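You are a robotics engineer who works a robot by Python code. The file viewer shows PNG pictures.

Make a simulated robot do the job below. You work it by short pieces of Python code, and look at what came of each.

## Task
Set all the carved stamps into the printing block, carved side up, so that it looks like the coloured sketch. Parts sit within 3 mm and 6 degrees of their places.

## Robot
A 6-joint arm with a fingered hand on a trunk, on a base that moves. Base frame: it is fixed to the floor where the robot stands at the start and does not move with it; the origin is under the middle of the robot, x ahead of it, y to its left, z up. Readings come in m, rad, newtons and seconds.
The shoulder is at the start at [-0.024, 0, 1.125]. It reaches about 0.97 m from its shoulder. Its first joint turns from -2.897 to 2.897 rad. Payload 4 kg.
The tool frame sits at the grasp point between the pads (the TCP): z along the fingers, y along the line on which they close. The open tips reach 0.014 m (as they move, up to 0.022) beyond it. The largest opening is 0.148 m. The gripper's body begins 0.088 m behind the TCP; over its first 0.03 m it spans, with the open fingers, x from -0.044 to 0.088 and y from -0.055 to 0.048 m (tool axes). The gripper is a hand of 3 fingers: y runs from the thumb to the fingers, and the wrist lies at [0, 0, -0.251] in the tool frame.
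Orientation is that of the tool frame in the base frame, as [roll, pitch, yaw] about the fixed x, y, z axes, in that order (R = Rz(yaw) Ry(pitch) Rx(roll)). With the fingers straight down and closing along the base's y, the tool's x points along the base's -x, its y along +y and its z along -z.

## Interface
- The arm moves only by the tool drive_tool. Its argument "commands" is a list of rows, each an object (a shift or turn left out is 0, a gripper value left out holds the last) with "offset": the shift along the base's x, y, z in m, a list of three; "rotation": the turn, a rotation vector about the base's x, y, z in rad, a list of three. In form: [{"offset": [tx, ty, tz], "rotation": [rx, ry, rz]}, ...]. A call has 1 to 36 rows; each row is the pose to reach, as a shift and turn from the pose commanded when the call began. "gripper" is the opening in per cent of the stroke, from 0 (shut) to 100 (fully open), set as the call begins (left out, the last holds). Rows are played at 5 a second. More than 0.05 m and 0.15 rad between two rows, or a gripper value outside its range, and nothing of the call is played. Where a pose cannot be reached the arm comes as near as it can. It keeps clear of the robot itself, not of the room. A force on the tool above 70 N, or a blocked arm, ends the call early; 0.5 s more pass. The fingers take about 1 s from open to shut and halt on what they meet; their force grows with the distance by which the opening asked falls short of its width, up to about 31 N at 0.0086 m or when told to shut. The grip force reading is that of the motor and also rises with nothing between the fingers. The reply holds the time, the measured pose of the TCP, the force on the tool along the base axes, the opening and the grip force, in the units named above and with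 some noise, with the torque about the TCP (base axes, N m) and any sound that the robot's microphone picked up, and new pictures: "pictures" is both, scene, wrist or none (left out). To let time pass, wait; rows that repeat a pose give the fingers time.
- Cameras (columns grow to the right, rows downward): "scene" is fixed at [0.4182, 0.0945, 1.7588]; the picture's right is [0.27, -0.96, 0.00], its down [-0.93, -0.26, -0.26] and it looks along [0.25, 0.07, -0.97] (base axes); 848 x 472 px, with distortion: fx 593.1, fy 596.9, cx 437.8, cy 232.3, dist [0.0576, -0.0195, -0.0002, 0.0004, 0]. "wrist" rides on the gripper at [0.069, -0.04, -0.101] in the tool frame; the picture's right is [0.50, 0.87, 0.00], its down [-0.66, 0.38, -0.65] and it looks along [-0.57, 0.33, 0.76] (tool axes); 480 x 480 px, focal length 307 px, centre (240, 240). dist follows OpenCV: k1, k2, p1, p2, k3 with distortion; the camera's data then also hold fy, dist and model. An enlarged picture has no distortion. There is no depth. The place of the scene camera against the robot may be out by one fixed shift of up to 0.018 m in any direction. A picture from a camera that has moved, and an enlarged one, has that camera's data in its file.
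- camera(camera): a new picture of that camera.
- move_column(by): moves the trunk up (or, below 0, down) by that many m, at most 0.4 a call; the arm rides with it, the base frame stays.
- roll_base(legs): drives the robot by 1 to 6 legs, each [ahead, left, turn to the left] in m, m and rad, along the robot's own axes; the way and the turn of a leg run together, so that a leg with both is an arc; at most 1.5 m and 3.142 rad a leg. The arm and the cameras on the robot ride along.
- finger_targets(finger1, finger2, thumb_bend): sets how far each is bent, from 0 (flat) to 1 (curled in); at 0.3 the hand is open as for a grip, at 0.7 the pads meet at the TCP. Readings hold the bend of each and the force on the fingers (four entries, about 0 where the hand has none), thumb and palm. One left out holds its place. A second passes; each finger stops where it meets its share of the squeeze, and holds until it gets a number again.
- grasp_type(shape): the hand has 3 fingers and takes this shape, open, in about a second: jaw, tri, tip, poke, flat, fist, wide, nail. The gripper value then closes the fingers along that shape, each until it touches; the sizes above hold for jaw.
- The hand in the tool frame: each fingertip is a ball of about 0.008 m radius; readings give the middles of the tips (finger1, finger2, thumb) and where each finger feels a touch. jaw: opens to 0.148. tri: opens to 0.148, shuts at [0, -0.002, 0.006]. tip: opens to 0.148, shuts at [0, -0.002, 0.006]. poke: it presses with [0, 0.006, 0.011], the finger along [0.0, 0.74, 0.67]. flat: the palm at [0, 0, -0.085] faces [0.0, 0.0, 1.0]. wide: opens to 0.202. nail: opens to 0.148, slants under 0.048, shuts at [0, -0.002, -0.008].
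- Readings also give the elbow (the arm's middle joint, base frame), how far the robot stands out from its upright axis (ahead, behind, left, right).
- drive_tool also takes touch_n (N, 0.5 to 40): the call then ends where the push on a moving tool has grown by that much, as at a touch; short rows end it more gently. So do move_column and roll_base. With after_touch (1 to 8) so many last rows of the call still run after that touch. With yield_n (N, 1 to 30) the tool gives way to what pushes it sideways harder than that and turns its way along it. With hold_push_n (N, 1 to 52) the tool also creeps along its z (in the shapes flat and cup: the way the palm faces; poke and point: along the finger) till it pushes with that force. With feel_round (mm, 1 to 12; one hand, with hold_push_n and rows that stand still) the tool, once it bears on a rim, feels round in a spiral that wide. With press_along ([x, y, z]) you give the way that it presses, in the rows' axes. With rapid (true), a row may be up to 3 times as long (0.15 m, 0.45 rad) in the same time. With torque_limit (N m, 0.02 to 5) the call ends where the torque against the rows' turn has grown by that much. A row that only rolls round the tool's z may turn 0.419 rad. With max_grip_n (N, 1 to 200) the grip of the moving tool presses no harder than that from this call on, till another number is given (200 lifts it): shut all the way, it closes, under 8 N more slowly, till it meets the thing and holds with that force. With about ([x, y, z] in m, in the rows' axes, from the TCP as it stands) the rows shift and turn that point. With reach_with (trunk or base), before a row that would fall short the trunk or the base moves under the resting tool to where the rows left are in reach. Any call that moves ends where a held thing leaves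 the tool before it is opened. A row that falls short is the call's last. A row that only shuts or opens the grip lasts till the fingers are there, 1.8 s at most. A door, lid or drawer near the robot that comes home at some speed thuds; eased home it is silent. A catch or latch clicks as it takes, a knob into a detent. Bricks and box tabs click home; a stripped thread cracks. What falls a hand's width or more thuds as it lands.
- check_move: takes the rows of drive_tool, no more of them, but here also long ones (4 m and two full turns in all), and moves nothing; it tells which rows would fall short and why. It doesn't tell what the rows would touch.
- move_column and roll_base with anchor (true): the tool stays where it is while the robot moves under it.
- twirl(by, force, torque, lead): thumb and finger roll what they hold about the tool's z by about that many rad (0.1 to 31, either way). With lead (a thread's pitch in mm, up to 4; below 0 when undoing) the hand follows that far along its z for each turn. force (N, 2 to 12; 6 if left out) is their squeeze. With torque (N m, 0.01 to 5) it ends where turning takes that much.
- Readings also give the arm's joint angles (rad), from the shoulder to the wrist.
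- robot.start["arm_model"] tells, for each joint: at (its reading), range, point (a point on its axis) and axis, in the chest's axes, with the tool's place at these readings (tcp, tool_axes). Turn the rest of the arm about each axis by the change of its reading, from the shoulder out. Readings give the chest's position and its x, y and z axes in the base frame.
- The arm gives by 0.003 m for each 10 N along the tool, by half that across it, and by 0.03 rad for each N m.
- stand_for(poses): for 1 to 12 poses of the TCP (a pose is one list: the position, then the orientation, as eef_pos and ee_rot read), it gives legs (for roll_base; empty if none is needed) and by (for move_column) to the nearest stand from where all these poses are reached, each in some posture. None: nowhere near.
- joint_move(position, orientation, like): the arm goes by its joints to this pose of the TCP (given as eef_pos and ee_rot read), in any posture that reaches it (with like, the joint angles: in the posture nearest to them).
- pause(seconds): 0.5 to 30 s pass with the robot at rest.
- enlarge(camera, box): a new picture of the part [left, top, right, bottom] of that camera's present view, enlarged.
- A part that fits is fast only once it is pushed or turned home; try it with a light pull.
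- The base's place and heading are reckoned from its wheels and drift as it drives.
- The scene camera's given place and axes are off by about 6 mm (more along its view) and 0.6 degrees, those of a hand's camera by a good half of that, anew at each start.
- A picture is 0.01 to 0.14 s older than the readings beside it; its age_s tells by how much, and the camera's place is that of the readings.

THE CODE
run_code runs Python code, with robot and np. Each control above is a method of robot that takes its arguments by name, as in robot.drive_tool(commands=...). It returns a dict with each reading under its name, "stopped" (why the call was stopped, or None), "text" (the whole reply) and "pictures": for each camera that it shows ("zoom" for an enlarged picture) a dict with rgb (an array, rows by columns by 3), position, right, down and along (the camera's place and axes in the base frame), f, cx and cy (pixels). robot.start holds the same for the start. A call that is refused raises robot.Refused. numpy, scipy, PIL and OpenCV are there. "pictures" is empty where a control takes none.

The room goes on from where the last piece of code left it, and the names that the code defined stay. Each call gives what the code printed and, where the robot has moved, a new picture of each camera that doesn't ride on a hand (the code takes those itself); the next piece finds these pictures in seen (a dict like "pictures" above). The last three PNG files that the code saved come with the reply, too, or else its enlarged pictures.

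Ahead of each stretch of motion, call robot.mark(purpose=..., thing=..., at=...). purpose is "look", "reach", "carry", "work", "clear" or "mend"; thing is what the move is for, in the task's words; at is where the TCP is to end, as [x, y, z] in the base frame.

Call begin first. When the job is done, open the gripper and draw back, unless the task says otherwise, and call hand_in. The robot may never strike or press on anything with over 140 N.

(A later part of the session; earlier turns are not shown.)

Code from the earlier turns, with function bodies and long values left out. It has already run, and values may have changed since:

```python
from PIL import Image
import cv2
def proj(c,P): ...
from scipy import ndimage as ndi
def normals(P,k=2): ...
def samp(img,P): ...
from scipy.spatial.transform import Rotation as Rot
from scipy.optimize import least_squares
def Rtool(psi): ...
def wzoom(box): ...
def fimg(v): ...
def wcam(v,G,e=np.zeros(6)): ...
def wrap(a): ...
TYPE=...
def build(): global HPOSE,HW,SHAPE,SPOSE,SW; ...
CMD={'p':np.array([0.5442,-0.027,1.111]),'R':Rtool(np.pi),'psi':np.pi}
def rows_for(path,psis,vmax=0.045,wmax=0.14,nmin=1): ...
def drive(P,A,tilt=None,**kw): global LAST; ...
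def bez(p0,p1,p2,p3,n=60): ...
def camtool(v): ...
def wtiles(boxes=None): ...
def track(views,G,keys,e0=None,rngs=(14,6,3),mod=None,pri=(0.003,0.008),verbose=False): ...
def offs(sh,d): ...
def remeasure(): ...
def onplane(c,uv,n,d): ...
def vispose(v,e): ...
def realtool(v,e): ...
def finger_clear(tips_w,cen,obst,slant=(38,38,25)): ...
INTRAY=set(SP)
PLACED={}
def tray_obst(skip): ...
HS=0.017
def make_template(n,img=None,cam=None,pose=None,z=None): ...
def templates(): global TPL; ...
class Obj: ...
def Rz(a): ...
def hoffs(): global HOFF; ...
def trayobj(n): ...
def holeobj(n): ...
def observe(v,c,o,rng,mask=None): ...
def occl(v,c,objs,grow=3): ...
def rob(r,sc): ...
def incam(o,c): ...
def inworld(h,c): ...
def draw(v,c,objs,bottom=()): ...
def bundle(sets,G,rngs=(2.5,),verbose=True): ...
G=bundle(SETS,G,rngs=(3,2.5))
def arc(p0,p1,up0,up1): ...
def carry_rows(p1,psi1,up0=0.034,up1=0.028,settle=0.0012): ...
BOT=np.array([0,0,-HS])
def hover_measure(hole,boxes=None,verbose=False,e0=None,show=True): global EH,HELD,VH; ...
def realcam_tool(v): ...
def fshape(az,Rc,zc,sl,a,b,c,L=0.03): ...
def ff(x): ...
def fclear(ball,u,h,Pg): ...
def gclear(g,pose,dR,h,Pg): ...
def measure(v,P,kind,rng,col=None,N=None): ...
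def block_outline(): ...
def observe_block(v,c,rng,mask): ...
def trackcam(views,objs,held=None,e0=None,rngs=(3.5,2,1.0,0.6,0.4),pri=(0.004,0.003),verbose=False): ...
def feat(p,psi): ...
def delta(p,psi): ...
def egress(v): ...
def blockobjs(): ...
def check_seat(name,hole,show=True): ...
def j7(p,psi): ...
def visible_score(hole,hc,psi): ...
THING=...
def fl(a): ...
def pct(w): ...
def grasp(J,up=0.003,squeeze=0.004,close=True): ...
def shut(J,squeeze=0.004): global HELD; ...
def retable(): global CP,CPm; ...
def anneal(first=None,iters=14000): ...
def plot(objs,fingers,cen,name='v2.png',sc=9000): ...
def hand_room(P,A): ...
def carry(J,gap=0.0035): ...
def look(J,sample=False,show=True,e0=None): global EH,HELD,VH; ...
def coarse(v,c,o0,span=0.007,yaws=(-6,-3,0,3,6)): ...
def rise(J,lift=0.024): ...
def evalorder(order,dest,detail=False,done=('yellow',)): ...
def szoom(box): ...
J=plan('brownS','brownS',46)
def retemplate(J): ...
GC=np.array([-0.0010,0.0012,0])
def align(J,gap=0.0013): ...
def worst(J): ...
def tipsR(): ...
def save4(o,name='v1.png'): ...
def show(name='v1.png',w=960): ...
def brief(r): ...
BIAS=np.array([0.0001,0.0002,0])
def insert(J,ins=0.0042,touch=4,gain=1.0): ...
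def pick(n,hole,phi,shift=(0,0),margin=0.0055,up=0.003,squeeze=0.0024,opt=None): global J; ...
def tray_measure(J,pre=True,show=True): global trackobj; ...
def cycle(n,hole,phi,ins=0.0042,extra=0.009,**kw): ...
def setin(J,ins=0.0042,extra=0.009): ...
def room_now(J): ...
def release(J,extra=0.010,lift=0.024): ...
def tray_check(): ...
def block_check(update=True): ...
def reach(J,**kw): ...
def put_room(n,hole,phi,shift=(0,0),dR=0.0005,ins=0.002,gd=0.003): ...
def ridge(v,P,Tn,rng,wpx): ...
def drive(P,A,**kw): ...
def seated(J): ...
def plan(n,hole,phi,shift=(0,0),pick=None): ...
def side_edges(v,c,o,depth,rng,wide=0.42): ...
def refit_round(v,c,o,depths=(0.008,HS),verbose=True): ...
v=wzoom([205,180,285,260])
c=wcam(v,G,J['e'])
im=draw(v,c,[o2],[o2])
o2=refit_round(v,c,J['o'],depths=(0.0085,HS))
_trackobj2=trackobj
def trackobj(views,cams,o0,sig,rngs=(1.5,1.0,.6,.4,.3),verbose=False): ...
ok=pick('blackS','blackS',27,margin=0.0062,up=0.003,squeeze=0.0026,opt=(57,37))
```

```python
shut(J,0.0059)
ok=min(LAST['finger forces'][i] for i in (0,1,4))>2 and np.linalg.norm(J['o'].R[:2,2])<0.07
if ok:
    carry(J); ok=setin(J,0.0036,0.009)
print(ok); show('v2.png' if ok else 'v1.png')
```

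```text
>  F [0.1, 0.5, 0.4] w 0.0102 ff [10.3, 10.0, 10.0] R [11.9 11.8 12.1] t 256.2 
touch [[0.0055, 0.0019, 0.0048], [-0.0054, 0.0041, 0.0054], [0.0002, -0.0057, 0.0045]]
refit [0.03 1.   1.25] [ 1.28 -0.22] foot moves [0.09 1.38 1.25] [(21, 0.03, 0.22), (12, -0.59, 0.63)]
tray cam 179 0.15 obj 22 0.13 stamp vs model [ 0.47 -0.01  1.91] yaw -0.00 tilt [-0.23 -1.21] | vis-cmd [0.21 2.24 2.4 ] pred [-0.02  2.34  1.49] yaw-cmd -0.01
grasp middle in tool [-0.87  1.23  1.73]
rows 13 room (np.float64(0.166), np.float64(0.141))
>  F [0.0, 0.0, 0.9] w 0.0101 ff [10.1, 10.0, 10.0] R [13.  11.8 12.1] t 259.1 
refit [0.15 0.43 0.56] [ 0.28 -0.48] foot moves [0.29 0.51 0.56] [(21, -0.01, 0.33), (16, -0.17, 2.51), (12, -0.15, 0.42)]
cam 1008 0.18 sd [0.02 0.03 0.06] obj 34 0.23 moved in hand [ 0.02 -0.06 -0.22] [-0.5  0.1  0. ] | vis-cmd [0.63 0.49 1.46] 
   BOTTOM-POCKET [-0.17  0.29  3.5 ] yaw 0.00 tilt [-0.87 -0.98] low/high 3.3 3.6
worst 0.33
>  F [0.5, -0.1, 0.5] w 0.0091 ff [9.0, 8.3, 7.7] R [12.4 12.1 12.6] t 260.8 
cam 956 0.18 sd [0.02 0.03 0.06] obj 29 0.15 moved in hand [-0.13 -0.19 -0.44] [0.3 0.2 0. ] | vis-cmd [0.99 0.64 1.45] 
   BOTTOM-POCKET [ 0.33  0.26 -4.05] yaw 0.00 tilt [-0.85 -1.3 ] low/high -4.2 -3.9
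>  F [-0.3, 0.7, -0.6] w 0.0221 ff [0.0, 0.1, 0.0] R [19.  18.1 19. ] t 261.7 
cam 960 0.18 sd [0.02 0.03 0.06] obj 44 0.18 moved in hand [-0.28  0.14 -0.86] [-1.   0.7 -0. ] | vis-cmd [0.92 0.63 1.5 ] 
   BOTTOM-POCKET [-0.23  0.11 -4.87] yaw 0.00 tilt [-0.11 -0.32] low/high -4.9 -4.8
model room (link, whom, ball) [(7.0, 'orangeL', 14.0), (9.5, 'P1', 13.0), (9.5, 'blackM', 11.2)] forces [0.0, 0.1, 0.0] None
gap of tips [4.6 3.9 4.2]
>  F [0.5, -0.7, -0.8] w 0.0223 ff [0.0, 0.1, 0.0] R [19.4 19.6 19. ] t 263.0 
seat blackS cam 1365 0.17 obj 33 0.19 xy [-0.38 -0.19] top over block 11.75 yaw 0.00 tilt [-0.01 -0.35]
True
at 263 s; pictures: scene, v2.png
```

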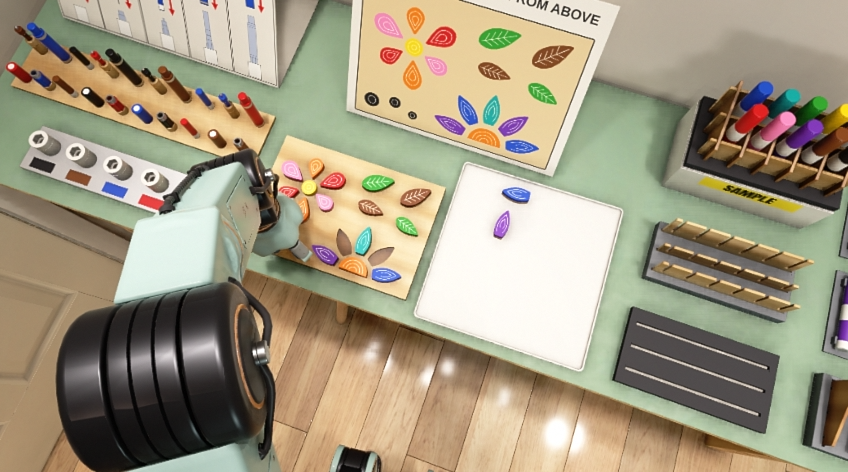

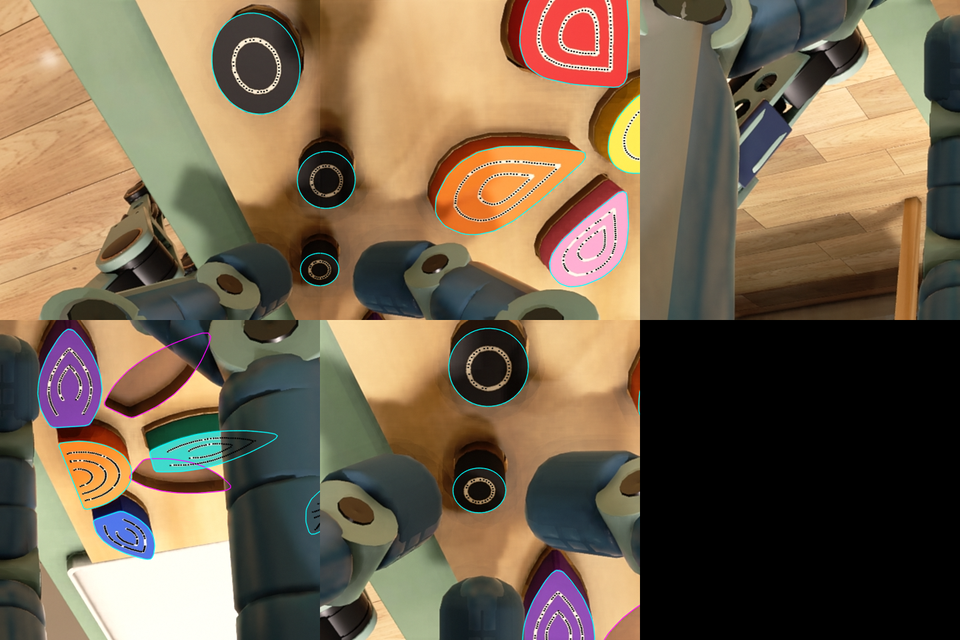

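```python
def drive_R(P,Rs,**kw):
    """rows with full orientations; Rs are turns from the pose commanded now"""
    rows=[{'offset':fl(p-CMD['p']),'rotation':fl(R.as_rotvec())} for p,R in zip(P,Rs)]
    global LAST
    LAST=robot.drive_tool(commands=rows,**kw); CMD['p']=np.array(P[-1],float); CMD['RR']=Rs[-1].as_matrix()@CMD['RR']
    CMD['psi']+=wrap(np.arctan2(CMD['RR'][1,0],CMD['RR'][0,0])-CMD['psi']); return LAST
TAU=np.radians(11)
def toe_carry(J,z0=0.0078):
    CMD['RR']=Rtool(CMD['psi']); o,p=J['o'],J['p']; h=holeobj(J['hole'])
    dR=Rot.from_matrix(h.R@Rot.from_rotvec([0,TAU,0]).as_matrix()@o.R.T)
    d=wrap(h.yaw()-o.yaw()); tilt=(dR*Rot.from_rotvec([0,0,-d])).as_rotvec(); ps=CMD['psi']+d
    T=h.t+h.R@[0.0004,0,0]+[0,0,z0]-dR.apply(o.W(BOT)-p); p1=T-delta(T,ps)
    P,A=carry_rows(p1,ps,settle=0.0008); room=hand_room(P,A); print('rows',len(P),'room',room,'tilt',np.degrees(tilt).round(1)); assert min(room)>0.006
    f=(A-CMD['psi'])/d; Rs=[Rot.from_rotvec(tilt*x)*Rot.from_rotvec([0,0,d*x]) for x in f]
    rows=[{'offset':fl(q-CMD['p']),'rotation':fl(R.as_rotvec())} for q,R in zip(P,Rs)]
    print(robot.check_move(commands=rows)['text'].split('\n')[0], max((Rs[i+1]*Rs[i].inv()).magnitude() for i in range(len(Rs)-1)))
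    robot.mark(purpose='carry',thing=THING[J['n']],at=fl(T-[0,0,0.006]))
    r=drive_R(P,Rs); brief(r); INTRAY.discard(J['n']); look(J); toe_report(J)
def toe_report(J):
    h=holeobj(J['hole']); o=J['o']; Rl=h.R.T@o.R
    tips=J['p']+(np.array(LAST['fingertips'])+GC)@J['Rt'].T
    print('   along/side %s pitch %.1f roll %.1f ball heights %s'%(((h.R.T@J['err'])*1e3).round(2),np.degrees(-np.arcsin(Rl[2,0])),np.degrees(np.arcsin(Rl[2,1])),((tips[:,2]-G['zb'])*1e3).round(1)))
    room_now(J)
ok=pick('blue1','P2',60,shift=(-0.0008,0),margin=0.006,up=0.0034,squeeze=0.003); print(ok)
if ok: toe_carry(J)
show()
```

```text
tray check: all in place
[(2.4, 62, -58, 140), (np.float64(3.74), 182, -58, 156)]
room in tray -2.1 (np.float64(0.024), np.float64(0.355))
NO ROOM
False
at 263 s; pictures: v1.png
```

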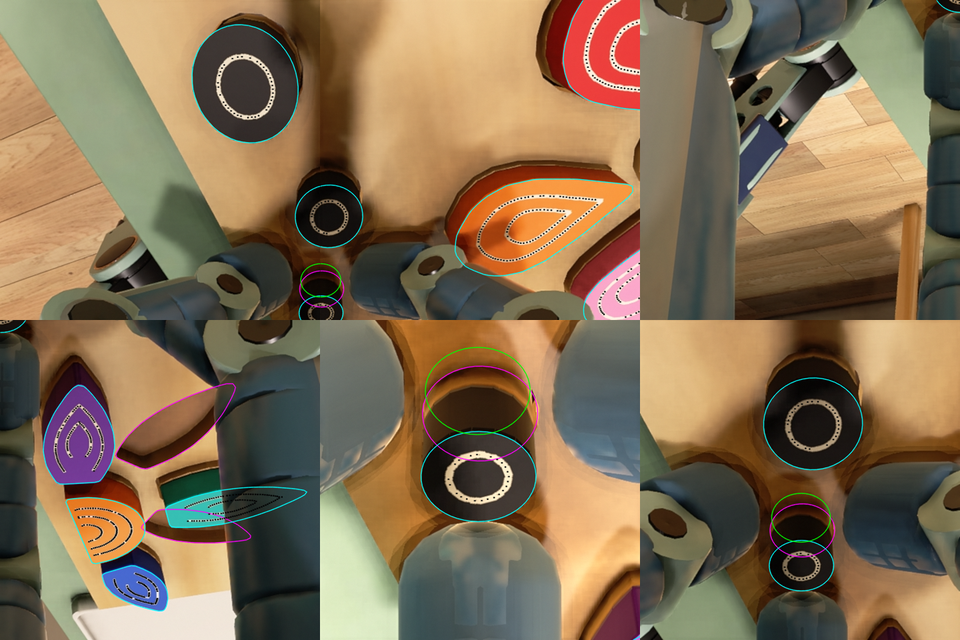

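```python
ok=pick('purple1','P4',60,shift=(-0.0008,0),margin=0.006,up=0.0032,squeeze=0.003); print(ok)
if ok: toe_carry(J)
show()
```

```text
tray check: all in place
[(2.4, 83, -35, 241), (np.float64(4.1), 203, -35, 122)]
room in tray 30.0 (np.float64(0.095), np.float64(0.355))
>  F [0.2, 0.4, -0.2] w 0.0322 ff [0.1, 0.1, 0.0] R [24.8 23.8 24.4] t 266.0 
tray cam 257 0.09 obj 125 0.11 stamp vs model [ 0.08 -0.04 -0.  ] yaw 0.09 tilt [-0.19 -0.15] | vis-cmd [-0.3   3.13  0.24] pred [-1.44  2.63  1.29] yaw-cmd -0.04
block: yellow [-0.3 -0.3] 0.0; redS [0.6 0.1] -0.6; brownS [ 0.1 -0.4] -1.1; pinkS [ 0.4 -0.3] -0.1; redL [-0.  -0.5] 1.3; blackL [-0.2 -0.1] 0.0; greenL [ 0.2 -0.4] 0.3; orangeS [ 0.1 -0.1] 0.4; pinkL [0.5 0. ] 0.6; orangeL [0.1 0.4] -0.7; brownL [ 0.2 -0.2] 0.5; greenS [-0.2 -0.4] 0.6; P3 few(55); P1 [0.3 0.5] -0.3; P5 [ 0.  -0.5] -0.1; half [ 0.3 -0.3] -1.8; blackM [-0.1  0.3] 0.0; blackS [-0.3 -0. ] 0.0
lines refined 106 of 128 rms 0.020
descent [ -1.04  -0.56 -14.75] turn 0.02
>  F [-0.6, 0.1, 0.6] w 0.0322 ff [0.0, 0.0, 0.1] R [24.8 23.8 24.4] t 267.2 
>  F [0.1, 0.6, 0.3] w 0.0288 ff [8.1, 8.1, 7.3] R [19.  18.5 19.2] t 268.2 
touch [[0.0113, 0.0083, 0.0045], [-0.0111, 0.0081, 0.0041], [0.0004, -0.0126, 0.0046]]
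tray cam 119 0.08 obj 91 0.17 stamp vs model [-0.67 -0.49  0.93] yaw -1.83 tilt [-0.76 -0.27] | vis-cmd [-0.44  2.38  0.72] pred [-1.36  2.66  1.19] yaw-cmd -0.14
grasp middle in tool [-0.52  0.55  2.85]
True
rows 11 room (np.float64(0.099), np.float64(0.216)) tilt [7.5 9.  0. ]
every row is in reach 0.1390274991373907
>  F [0.8, -0.1, 0.6] w 0.0283 ff [9.1, 8.8, 6.9] R [20.3 18.7 18.1] t 270.6 
cam 916 0.14 sd [0.04 0.02 0.05] obj 98 0.05 moved in hand [0.51 0.41 0.26] [-0.3 -1.3  2. ] | vis-cmd [0.05 1.31 2.34] 
   BOTTOM-POCKET [ 0.65 -0.28  8.76] yaw 2.01 tilt [ 7.6  -6.73] low/high 4.2 12.4
   along/side [0.67 0.23 8.76] pitch 10.2 roll 0.3 ball heights [23.2 22.9 30.2]
model room (link, whom, ball) [(30, None, 30), (30, None, 30), (30, None, 30)] forces [9.1, 8.8, 6.9] [[0.0121, 0.0075, 0.0042], [-0.01, 0.0078, 0.0038], [-0.0002, -0.0127, 0.0046]]
at 271 s; pictures: scene, v1.png
```

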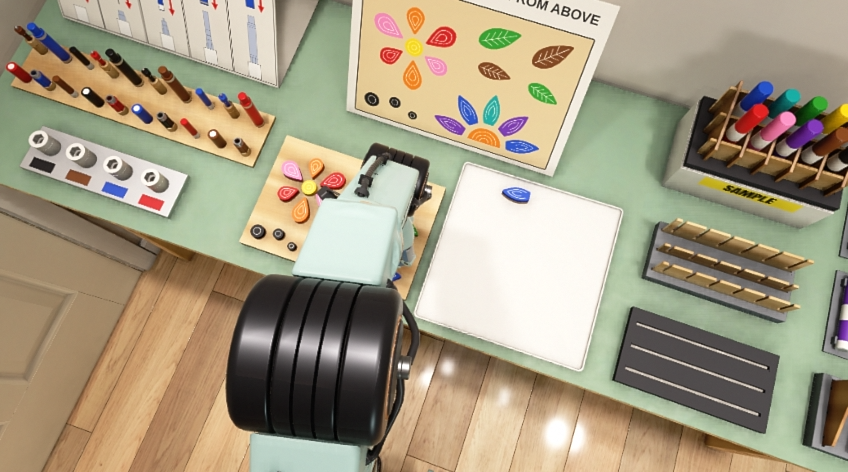

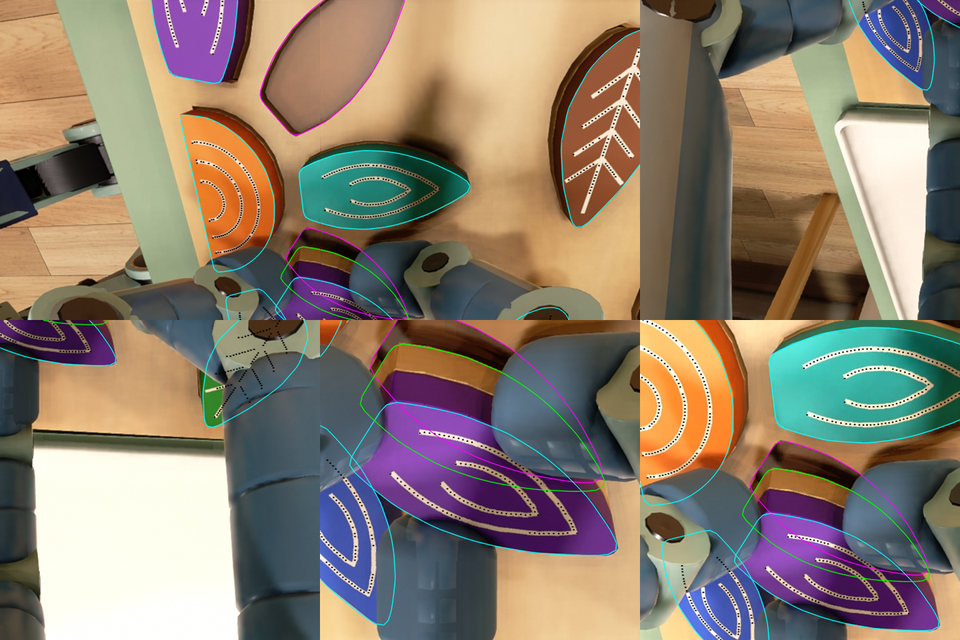

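```python
def toe_in(J,tipz=-0.0034,along=0.0004):
    o,p,err,dy=J['o'],J['p'],J['err'],J['dy']; h=holeobj(J['hole']); b=o.W(BOT)-p
    dxy=(-err+h.R@[along,0,0]+BIAS*0.5+(b-Rz(-dy)@b))[:2]; low=o.W(o.out+BOT)[:,2].min()-G['zb']
    tips=p+(np.array(LAST['fingertips'])+GC)@J['Rt'].T; tipz=max(tipz,low-(tips[:,2].max()-G['zb']-0.0213)); print('tip to %.1f'%(tipz*1e3))
    zs=[min(low,0.0024),min(low,0.001),-0.0005,tipz*0.6,tipz*0.92,tipz]; dl=p-CMD['p']
    r=drive_R([CMD['p']+np.r_[dxy,z-low] for z in zs],[Rot.from_rotvec([0,0,-dy])]*len(zs),touch_n=3); brief(r)
    look(J,e0=EH); toe_report(J)
    if r['stopped']: CMD['p']=J['p']-dl
toe_in(J); show()
```

```text
tip to -3.4
>  F [-0.5, 0.4, 0.5] w 0.0285 ff [9.7, 9.6, 6.9] R [17.7 18.7 18.1] t 272.0 
cam 868 0.15 sd [0.03 0.02 0.05] obj 102 0.06 moved in hand [-0.09 -0.27 -0.13] [-0.1 -0.  -0.4] | vis-cmd [-0.1   1.78  2.18] 
   BOTTOM-POCKET [0.24 0.08 0.87] yaw -0.18 tilt [ 7.04 -7.05] low/high -3.6 4.5
   along/side [0.13 0.22 0.87] pitch 10.0 roll 0.6 ball heights [16.3 15.1 22.4]
model room (link, whom, ball) [(4.3, 'P3', 5.4), (1.6, 'P5', 3.1), (30, None, 30)] forces [9.7, 9.6, 6.9] [[0.0107, 0.0089, 0.0037], [-0.0102, 0.0079, 0.0044], [0.0004, -0.0126, 0.0052]]
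at 272 s; pictures: scene, v1.png
```

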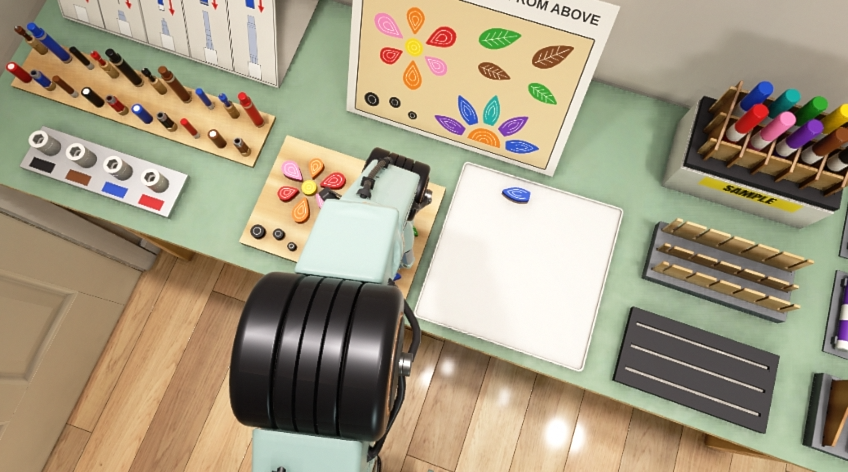

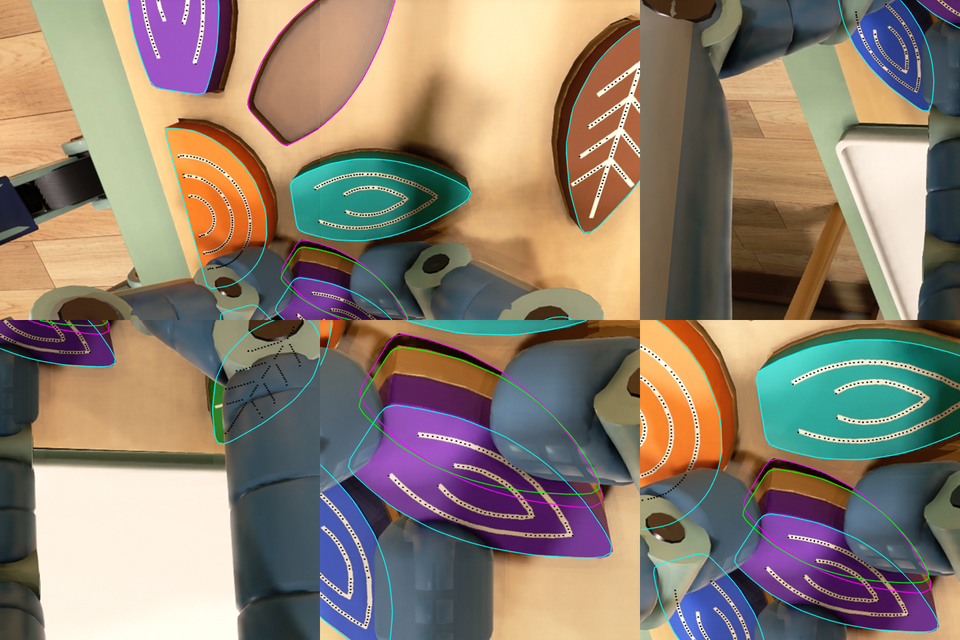

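```python
robot.mark(purpose='clear',thing=THING[J['n']],at=fl(J['p']+[0,0,0.024]))
r=drive_R([CMD['p']],[Rot.identity()],gripper=pct(J['w']+0.008)); brief(r); look(J,e0=EH); toe_report(J); print(seated(J)); show()
```

```text
>  F [-0.3, 1.1, -0.1] w 0.0329 ff [0.1, 0.1, 0.1] R [21.7 20.1 20.6] t 272.8 
cam 855 0.14 sd [0.03 0.02 0.04] obj 118 0.05 moved in hand [-0.76  0.77 -0.48] [ 0.3 -0.6  0.5] | vis-cmd [0.14 0.73 1.28] 
   BOTTOM-POCKET [-0.11 -0.15 -0.52] yaw 0.46 tilt [ 6.48 -7.24] low/high -4.8 3.0
   along/side [ 0.02 -0.18 -0.52] pitch 9.7 roll 1.2 ball heights [13.4 14.4 21.6]
model room (link, whom, ball) [(2.0, 'P3', 4.0), (2.1, 'P5', 3.5), (30, None, 30)] forces [0.1, 0.1, 0.1] None
False
at 273 s; pictures: scene, v1.png
```

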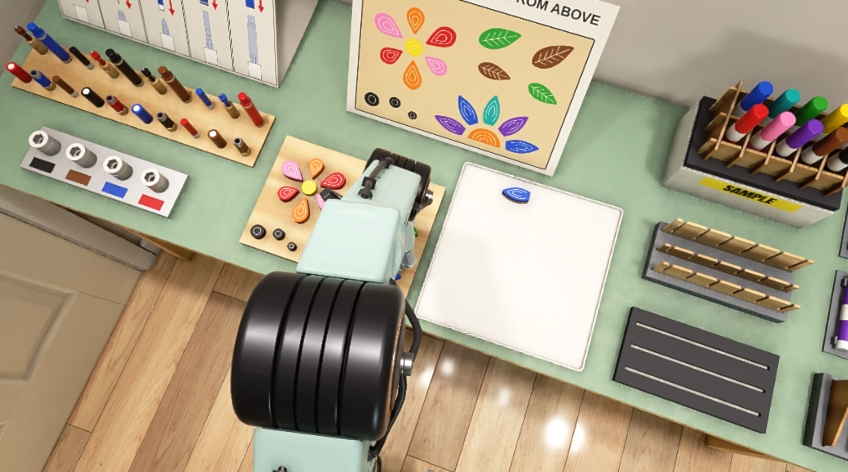

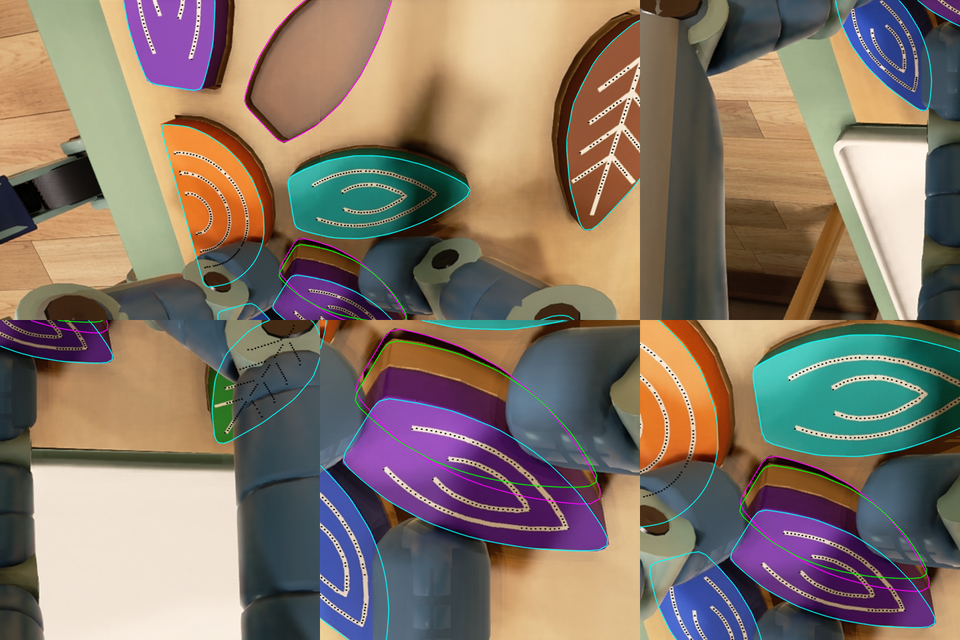

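```python
r=drive_R([CMD['p']],[Rot.identity()],gripper=pct(J['w']+0.0114)); brief(r); look(J,e0=EH); toe_report(J); print(seated(J)); show()
```

```text
>  F [-0.2, 0.4, -0.2] w 0.0383 ff [0.0, 0.1, 0.0] R [25.4 25.1 25.8] t 273.7 
cam 889 0.14 sd [0.03 0.02 0.04] obj 93 0.08 moved in hand [-1.15  2.9  -3.03] [-5.6 -6.1 -2.2] | vis-cmd [0.22 0.75 1.28] 
   BOTTOM-POCKET [ 0.68  1.16 -3.78] yaw -1.75 tilt [ 0.23 -1.78] low/high -4.4 -3.2
   along/side [-0.26  1.32 -3.78] pitch 1.4 roll 1.1 ball heights [13.1 13.1 21.4]
model room (link, whom, ball) [(1.3, 'P3', 3.2), (0.2, 'P5', 2.0), (30, None, 30)] forces [0.0, 0.1, 0.0] None
False
at 274 s; pictures: scene, v1.png
```

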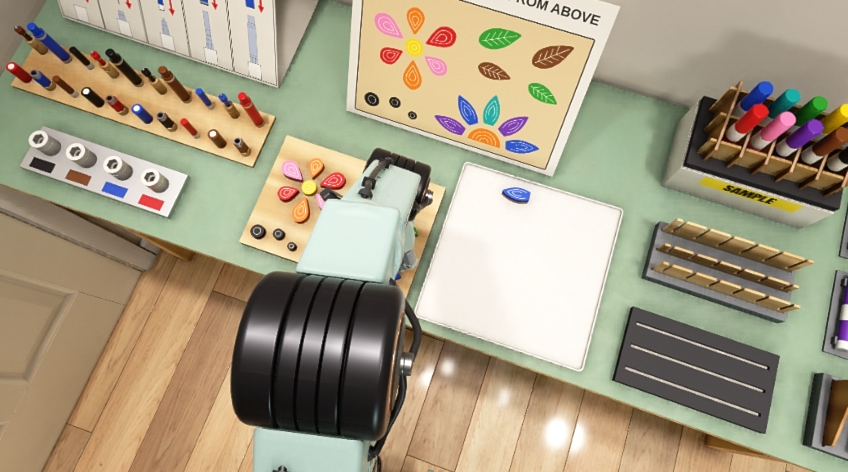

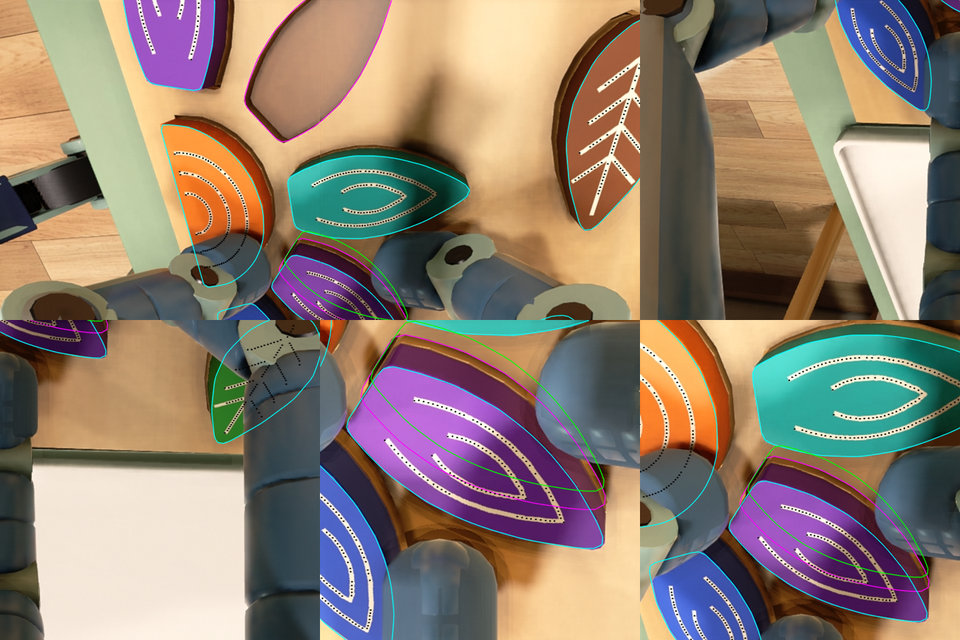

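```python
import inspect
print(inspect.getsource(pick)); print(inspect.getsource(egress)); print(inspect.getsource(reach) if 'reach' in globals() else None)
look(J,e0=EH); toe_report(J)
```

```text
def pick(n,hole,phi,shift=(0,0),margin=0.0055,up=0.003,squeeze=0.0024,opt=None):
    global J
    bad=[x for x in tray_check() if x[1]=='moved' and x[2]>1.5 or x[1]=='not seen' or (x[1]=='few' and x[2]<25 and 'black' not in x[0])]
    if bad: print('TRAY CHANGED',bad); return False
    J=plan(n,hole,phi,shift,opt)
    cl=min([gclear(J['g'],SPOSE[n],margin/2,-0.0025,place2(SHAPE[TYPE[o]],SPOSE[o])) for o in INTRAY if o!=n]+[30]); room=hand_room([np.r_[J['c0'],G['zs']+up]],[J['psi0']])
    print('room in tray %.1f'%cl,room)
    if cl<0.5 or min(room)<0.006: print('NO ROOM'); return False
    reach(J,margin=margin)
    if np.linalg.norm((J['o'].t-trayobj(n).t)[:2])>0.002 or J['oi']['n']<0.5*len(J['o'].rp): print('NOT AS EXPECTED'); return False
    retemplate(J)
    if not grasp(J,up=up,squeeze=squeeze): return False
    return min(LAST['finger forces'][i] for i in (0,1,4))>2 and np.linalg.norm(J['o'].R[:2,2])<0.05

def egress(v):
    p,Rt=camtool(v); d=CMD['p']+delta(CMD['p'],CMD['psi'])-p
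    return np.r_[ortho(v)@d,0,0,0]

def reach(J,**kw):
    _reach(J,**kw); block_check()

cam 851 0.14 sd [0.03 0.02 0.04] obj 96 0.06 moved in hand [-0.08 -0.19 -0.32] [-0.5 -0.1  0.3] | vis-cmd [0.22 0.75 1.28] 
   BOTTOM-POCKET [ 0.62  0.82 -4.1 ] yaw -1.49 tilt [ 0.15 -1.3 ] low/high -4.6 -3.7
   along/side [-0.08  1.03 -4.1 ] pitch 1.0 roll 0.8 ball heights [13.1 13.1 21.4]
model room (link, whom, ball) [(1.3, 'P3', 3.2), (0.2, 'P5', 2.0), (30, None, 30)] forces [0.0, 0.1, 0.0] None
at 274 s; pictures: 1129_zoom.png, 1130_zoom.png, 1131_zoom.png
```

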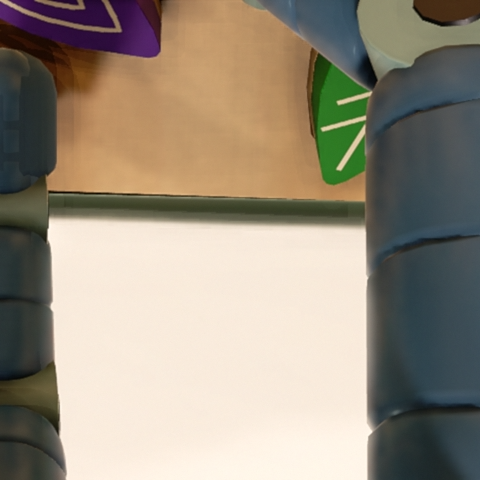

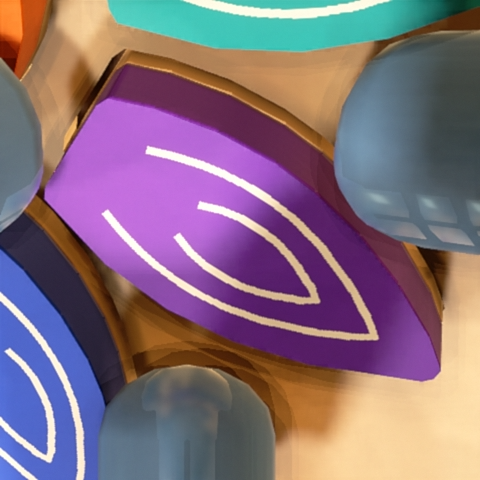

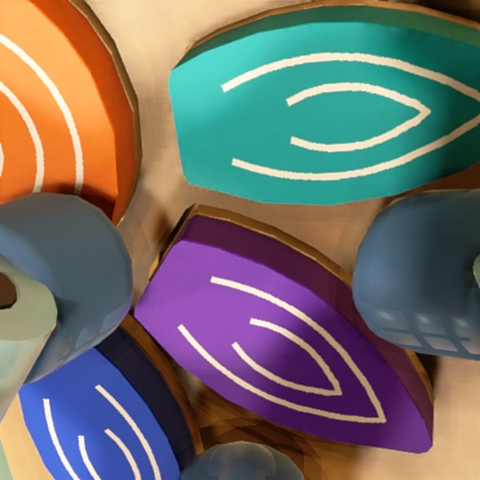

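```python
for i in range(3):
    look(J,e0=EH); toe_report(J)
show('v1.png')
```

```text
cam 851 0.14 sd [0.03 0.02 0.04] obj 96 0.05 moved in hand [-0.05 -0.12 -0.2 ] [-0.4 -0.1  0.2] | vis-cmd [0.22 0.75 1.28] 
   BOTTOM-POCKET [ 0.59  0.6  -4.3 ] yaw -1.31 tilt [ 0.11 -0.95] low/high -4.6 -4.0
   along/side [ 0.04  0.84 -4.3 ] pitch 0.7 roll 0.6 ball heights [13.1 13.1 21.4]
model room (link, whom, ball) [(1.3, 'P3', 3.2), (0.2, 'P5', 2.0), (30, None, 30)] forces [0.0, 0.1, 0.0] None
cam 848 0.14 sd [0.03 0.02 0.04] obj 98 0.05 moved in hand [-0.04 -0.08 -0.15] [-0.3 -0.1  0.1] | vis-cmd [0.22 0.75 1.28] 
   BOTTOM-POCKET [ 0.56  0.44 -4.45] yaw -1.16 tilt [ 0.05 -0.7 ] low/high -4.7 -4.2
   along/side [ 0.13  0.71 -4.45] pitch 0.5 roll 0.5 ball heights [13.1 13.1 21.4]
model room (link, whom, ball) [(1.3, 'P3', 3.2), (0.2, 'P5', 2.0), (30, None, 30)] forces [0.0, 0.1, 0.0] None
cam 855 0.14 sd [0.03 0.02 0.04] obj 99 0.05 moved in hand [-0.03 -0.06 -0.1 ] [-0.2 -0.1  0.1] | vis-cmd [0.22 0.75 1.28] 
   BOTTOM-POCKET [ 0.55  0.34 -4.55] yaw -1.06 tilt [ 0.   -0.53] low/high -4.7 -4.4
   along/side [ 0.19  0.62 -4.55] pitch 0.4 roll 0.4 ball heights [13.1 13.1 21.4]
model room (link, whom, ball) [(1.3, 'P3', 3.2), (0.2, 'P5', 2.0), (30, None, 30)] forces [0.0, 0.1, 0.0] None
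at 274 s; pictures: v1.png
```

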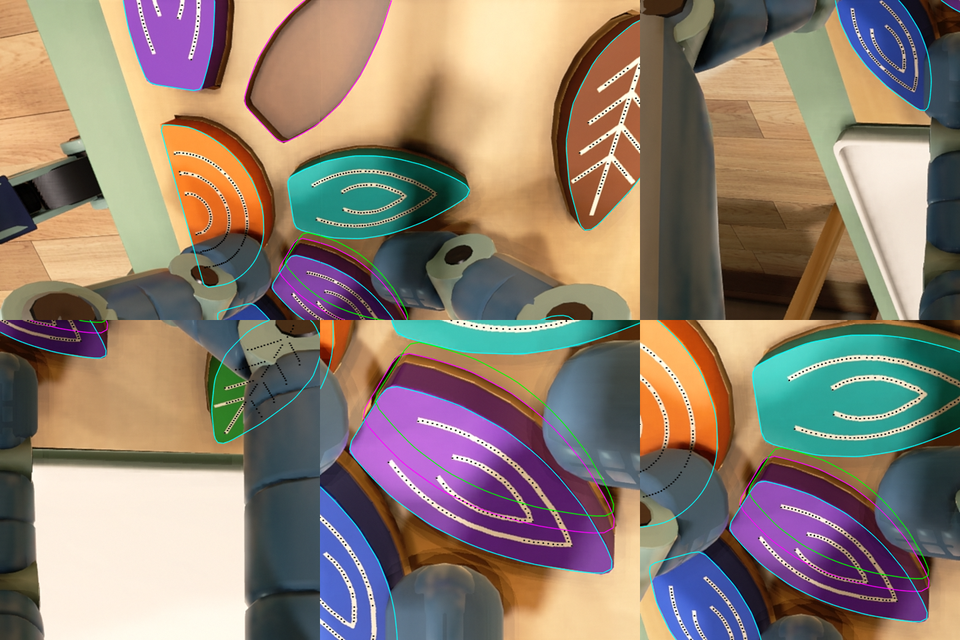

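```python
Rf=Rot.from_matrix(Rtool(CMD['psi'])@CMD['RR'].T); rv=Rf.as_rotvec(); print(np.degrees(rv))
zs=[0.004,0.010,0.017,0.023,0.026]; fr=[0,0,0.3,0.75,1]
robot.mark(purpose='clear',thing=THING['purple1'],at=fl(CMD['p']+[0,0,zs[-1]]))
r=drive_R([CMD['p']+[0,0,z] for z in zs],[Rot.from_rotvec(rv*f) for f in fr]); brief(r)
print(CMD['psi'],np.abs(CMD['RR']-Rtool(CMD['psi'])).max())
o,p=check_seat('purple1','P4'); show('v2.png')
```

```text
[-7.79180905 -8.75279228 -0.000021  ]
>  F [-0.5, 0.1, 0.6] w 0.0393 ff [0.0, 0.1, 0.1] R [27.4 26.1 28.1] t 275.0 
0.8434348357310413 2.220446049250313e-16
seat purple1 cam 1093 0.13 obj 110 0.04 xy [0.42 0.01] top over block 12.06 yaw -0.81 tilt [-0.09 -0.09]
at 275 s; pictures: scene, v2.png
```

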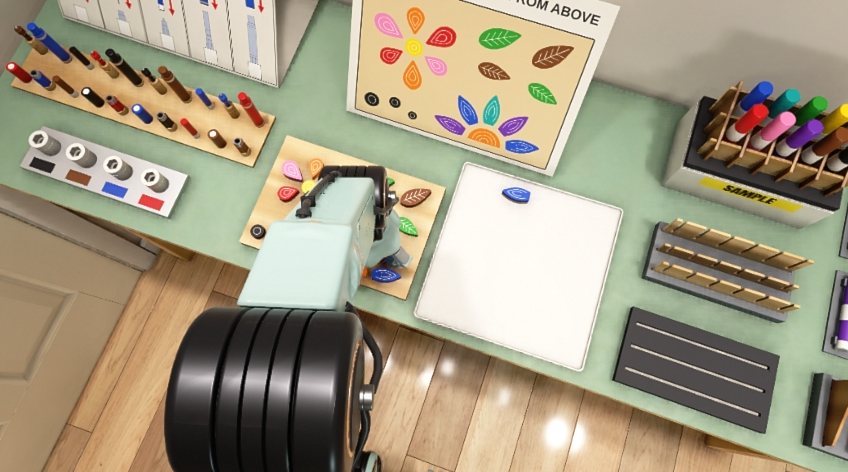

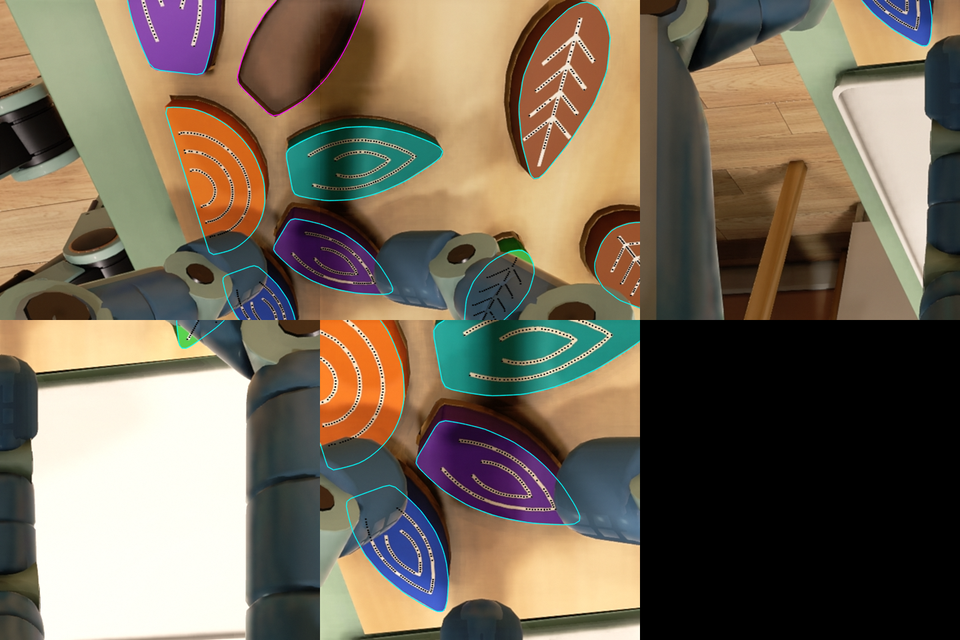

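```python
PLACED['P4']=o
print(tray_check())
print(INTRAY, {k:len(TPL[k]) if hasattr(TPL[k],'__len__') else None for k in ('blue1','purple1','blue2')})
Jt=plan('blue1','P2',60,(-0.0008,0),None); print({k:Jt[k] for k in Jt if k in('psi0','psi1','c0','c1','w')})
```

```text
tray check: all in place
[]
{'blue1'} {'blue1': 2, 'purple1': 2, 'blue2': 2}
[(2.4, 62, -58, 139), (np.float64(3.54), 182, -58, 154)]
{'psi0': np.float64(1.0902020636992238), 'psi1': np.float64(0.07682463561903363), 'c0': array([0.77464251, 0.05190063]), 'c1': array([0.60948269, 0.30865155]), 'w': np.float64(0.026468830653149915)}
at 275 s; pictures: 1157_zoom.png, 1158_zoom.png, 1159_zoom.png
```

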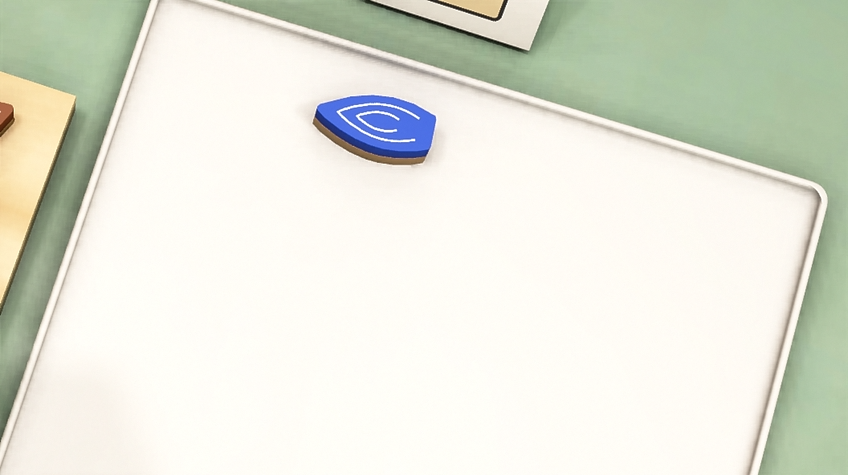

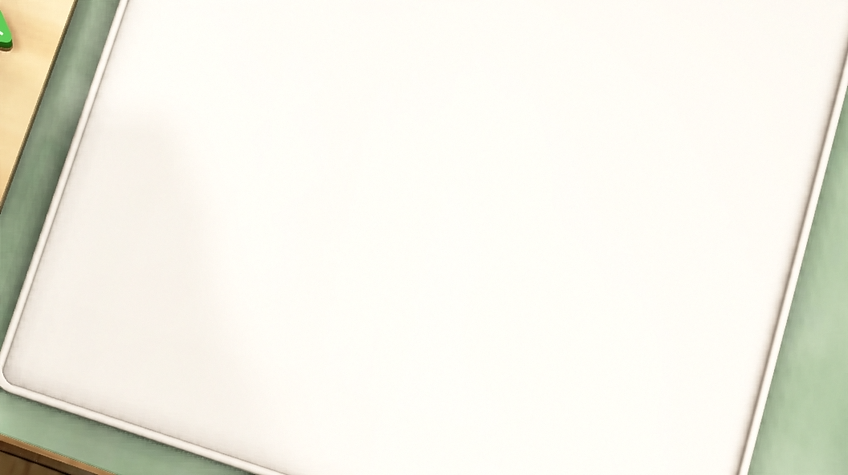

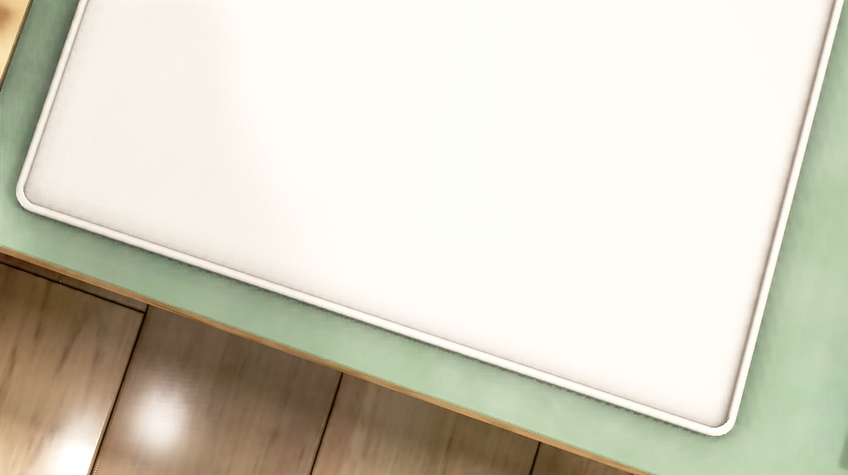

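```python
print([len(TPL[k][0]) for k in ('blue1','purple1','blue2')])
print(hand_room([np.r_[Jt['c0'],G['zs']+0.0034]],[Jt['psi0']]))
```

```text
[129, 106, 102]
(np.float64(0.024), np.float64(0.355))
at 275 s; pictures: none, as the robot has not moved
```

```python
J=plan('blue1','P2',60,(-0.0008,0),None)
reach(J,margin=0.006)
print('obj off',((J['o'].t-trayobj('blue1').t)*1e3).round(2),J['oi']['n'],len(J['o'].rp),'vis-cmd',(J['dl']*1e3).round(2),'model',(delta(CMD['p'],CMD['psi'])*1e3).round(2))
show('v1.png')
```

```text
[(2.4, 62, -58, 139), (np.float64(3.54), 182, -58, 154)]
>  F [0.0, -0.2, -0.2] w 0.0325 ff [0.0, 0.0, 0.1] R [24.6 23.3 23.4] t 277.5 
tray cam 138 0.1 obj 147 0.14 stamp vs model [0.04 0.07 0.25] yaw -0.02 tilt [ 0.07 -0.21] | vis-cmd [-2.25  3.    0.92] pred [-1.49  3.14  1.14] yaw-cmd 0.03
block: yellow [-0.3 -0.3] 0.0; redS [0.6 0.1] -0.6; brownS [ 0.1 -0.4] -1.1; pinkS [ 0.4 -0.3] -0.1; redL [-0.  -0.5] 1.3; blackL [-0.2 -0.1] 0.0; greenL [ 0.2 -0.4] 0.3; orangeS [ 0.1 -0.1] 0.4; pinkL [0.5 0. ] 0.6; orangeL [0.1 0.4] -0.7; brownL [ 0.2 -0.2] 0.5; greenS [-0.2 -0.4] 0.6; P3 few(42); P1 [0.3 0.5] -0.3; P5 [ 0.  -0.5] -0.0; half [ 0.3 -0.3] -1.8; blackM [-0.1  0.3] 0.0; blackS [-0.3 -0. ] 0.0; P4 [ 0.4 -0. ] -0.8
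obj off [0.04 0.07 0.25] 147 129 vis-cmd [-2.25  3.    0.92] model [-1.49  3.14  1.14]
at 278 s; pictures: scene, v1.png
```

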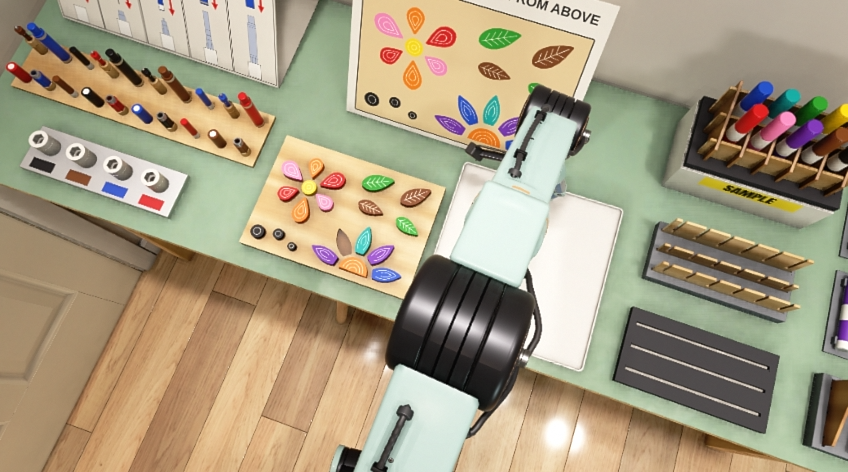

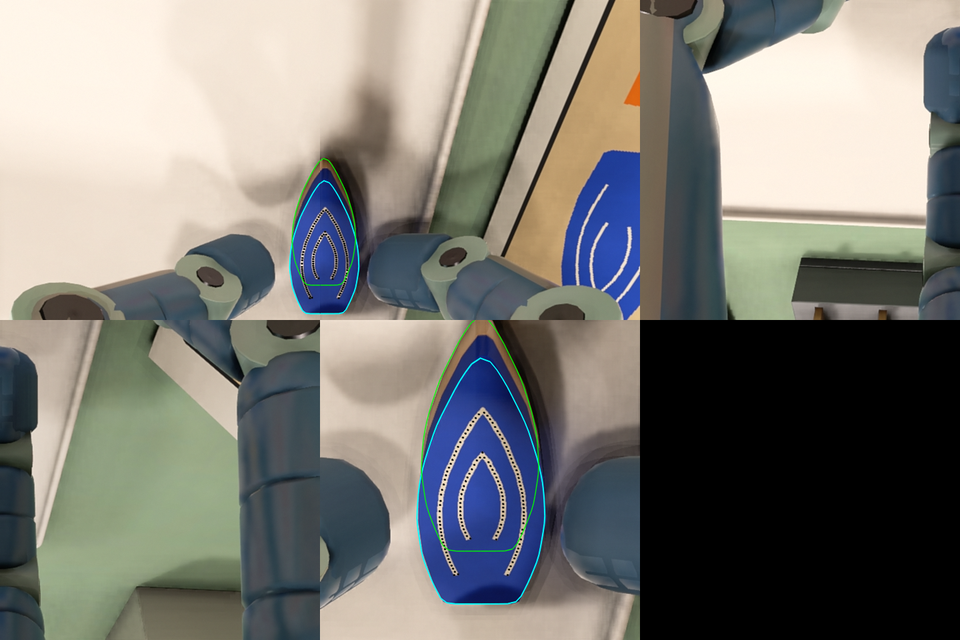

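```python
retemplate(J)
ok=grasp(J,up=0.0034,squeeze=0.003); print(ok,[LAST['finger forces'][i] for i in (0,1,4)],np.degrees(J['o'].R[:2,2]))
show('v1.png')
```

```text
lines refined 110 of 129 rms 0.024
descent [  0.82   0.06 -15.37] turn -0.06
>  F [-0.4, -0.1, 0.0] w 0.0325 ff [0.0, 0.1, 0.0] R [24.6 23.3 23.4] t 278.8 
>  F [-0.7, 0.2, 0.1] w 0.0268 ff [8.3, 7.7, 8.3] R [18.  16.  18.9] t 280.0 
touch [[0.0118, 0.0051, 0.004], [-0.0095, 0.0061, 0.0039], [0.0027, -0.0136, 0.0052]]
tray cam 0 9 obj 109 0.18 stamp vs model [-0.31  1.9   1.11] yaw -1.61 tilt [-0.15  0.88] | vis-cmd [-2.23  3.01  0.91] pred [-1.49  3.14  1.14] yaw-cmd 0.13
grasp middle in tool [ 0.45 -0.22  2.16]
True [8.3, 7.7, 8.3] [-0.15198593  0.87696014]
at 280 s; pictures: scene, v1.png
```

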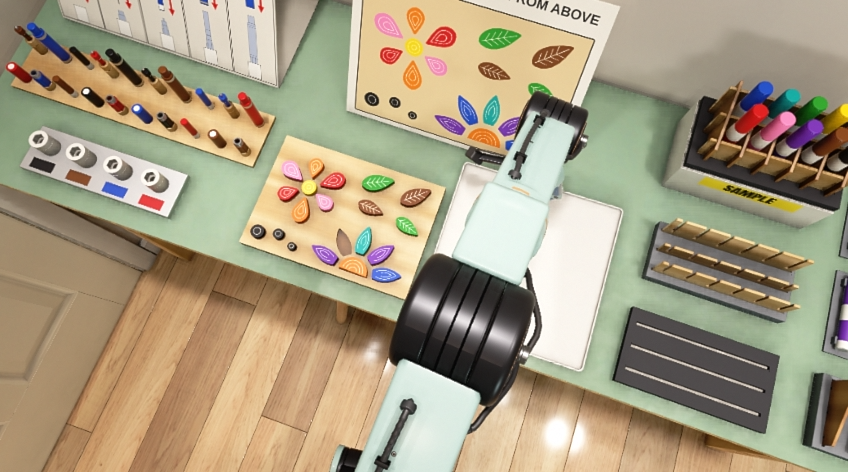

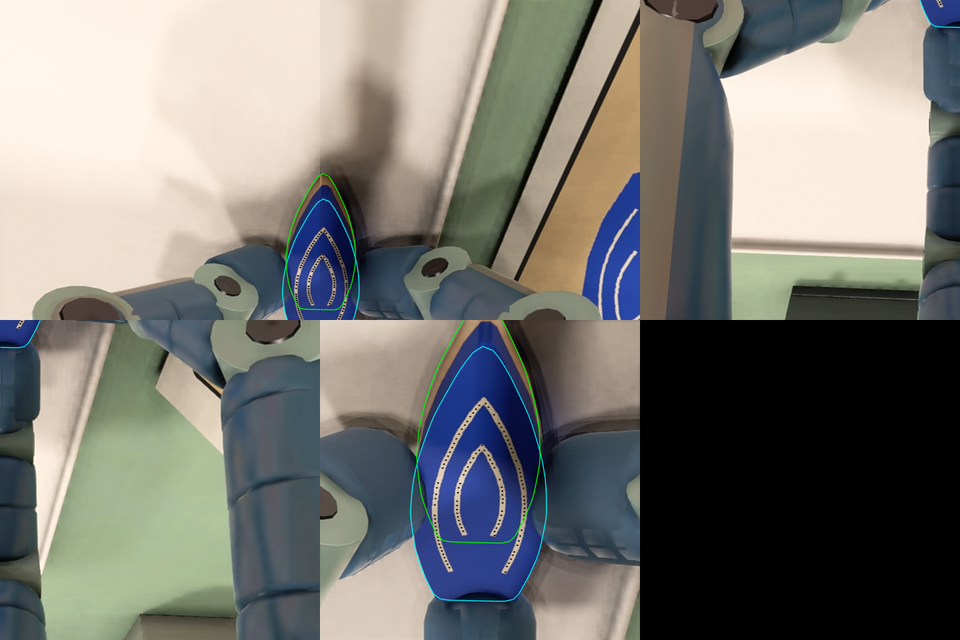

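```python
toe_carry(J); show('v1.png')
```

```text
rows 14 room (np.float64(0.026), np.float64(0.162)) tilt [-5.6  8.4 -0. ]
every row is in reach 0.14845453362209313
>  F [-0.7, 0.3, -0.9] w 0.0267 ff [5.2, 2.3, 5.2] R [17.9 16.9 20.3] t 283.3 
cam 570 0.24 sd [0.03 0.04 0.04] obj 144 0.08 moved in hand [-0.17  0.52 -0.77] [-0.1 -0.   1.2] | vis-cmd [2.03 0.23 0.74] 
   BOTTOM-POCKET [ 0.75 -0.01  6.07] yaw 1.09 tilt [9.02 6.45] low/high 1.1 10.0
   along/side [ 0.61 -0.43  6.07] pitch 11.2 roll -0.0 ball heights [20.6 26.5 20.6]
model room (link, whom, ball) [(30, None, 30), (30, None, 30), (30, None, 30)] forces [5.2, 2.3, 5.2] [[0.0133, 0.0038, 0.0049], [-0.0091, 0.0049, 0.0048], [0.0013, -0.015, 0.0051]]
at 283 s; pictures: scene, v1.png
```

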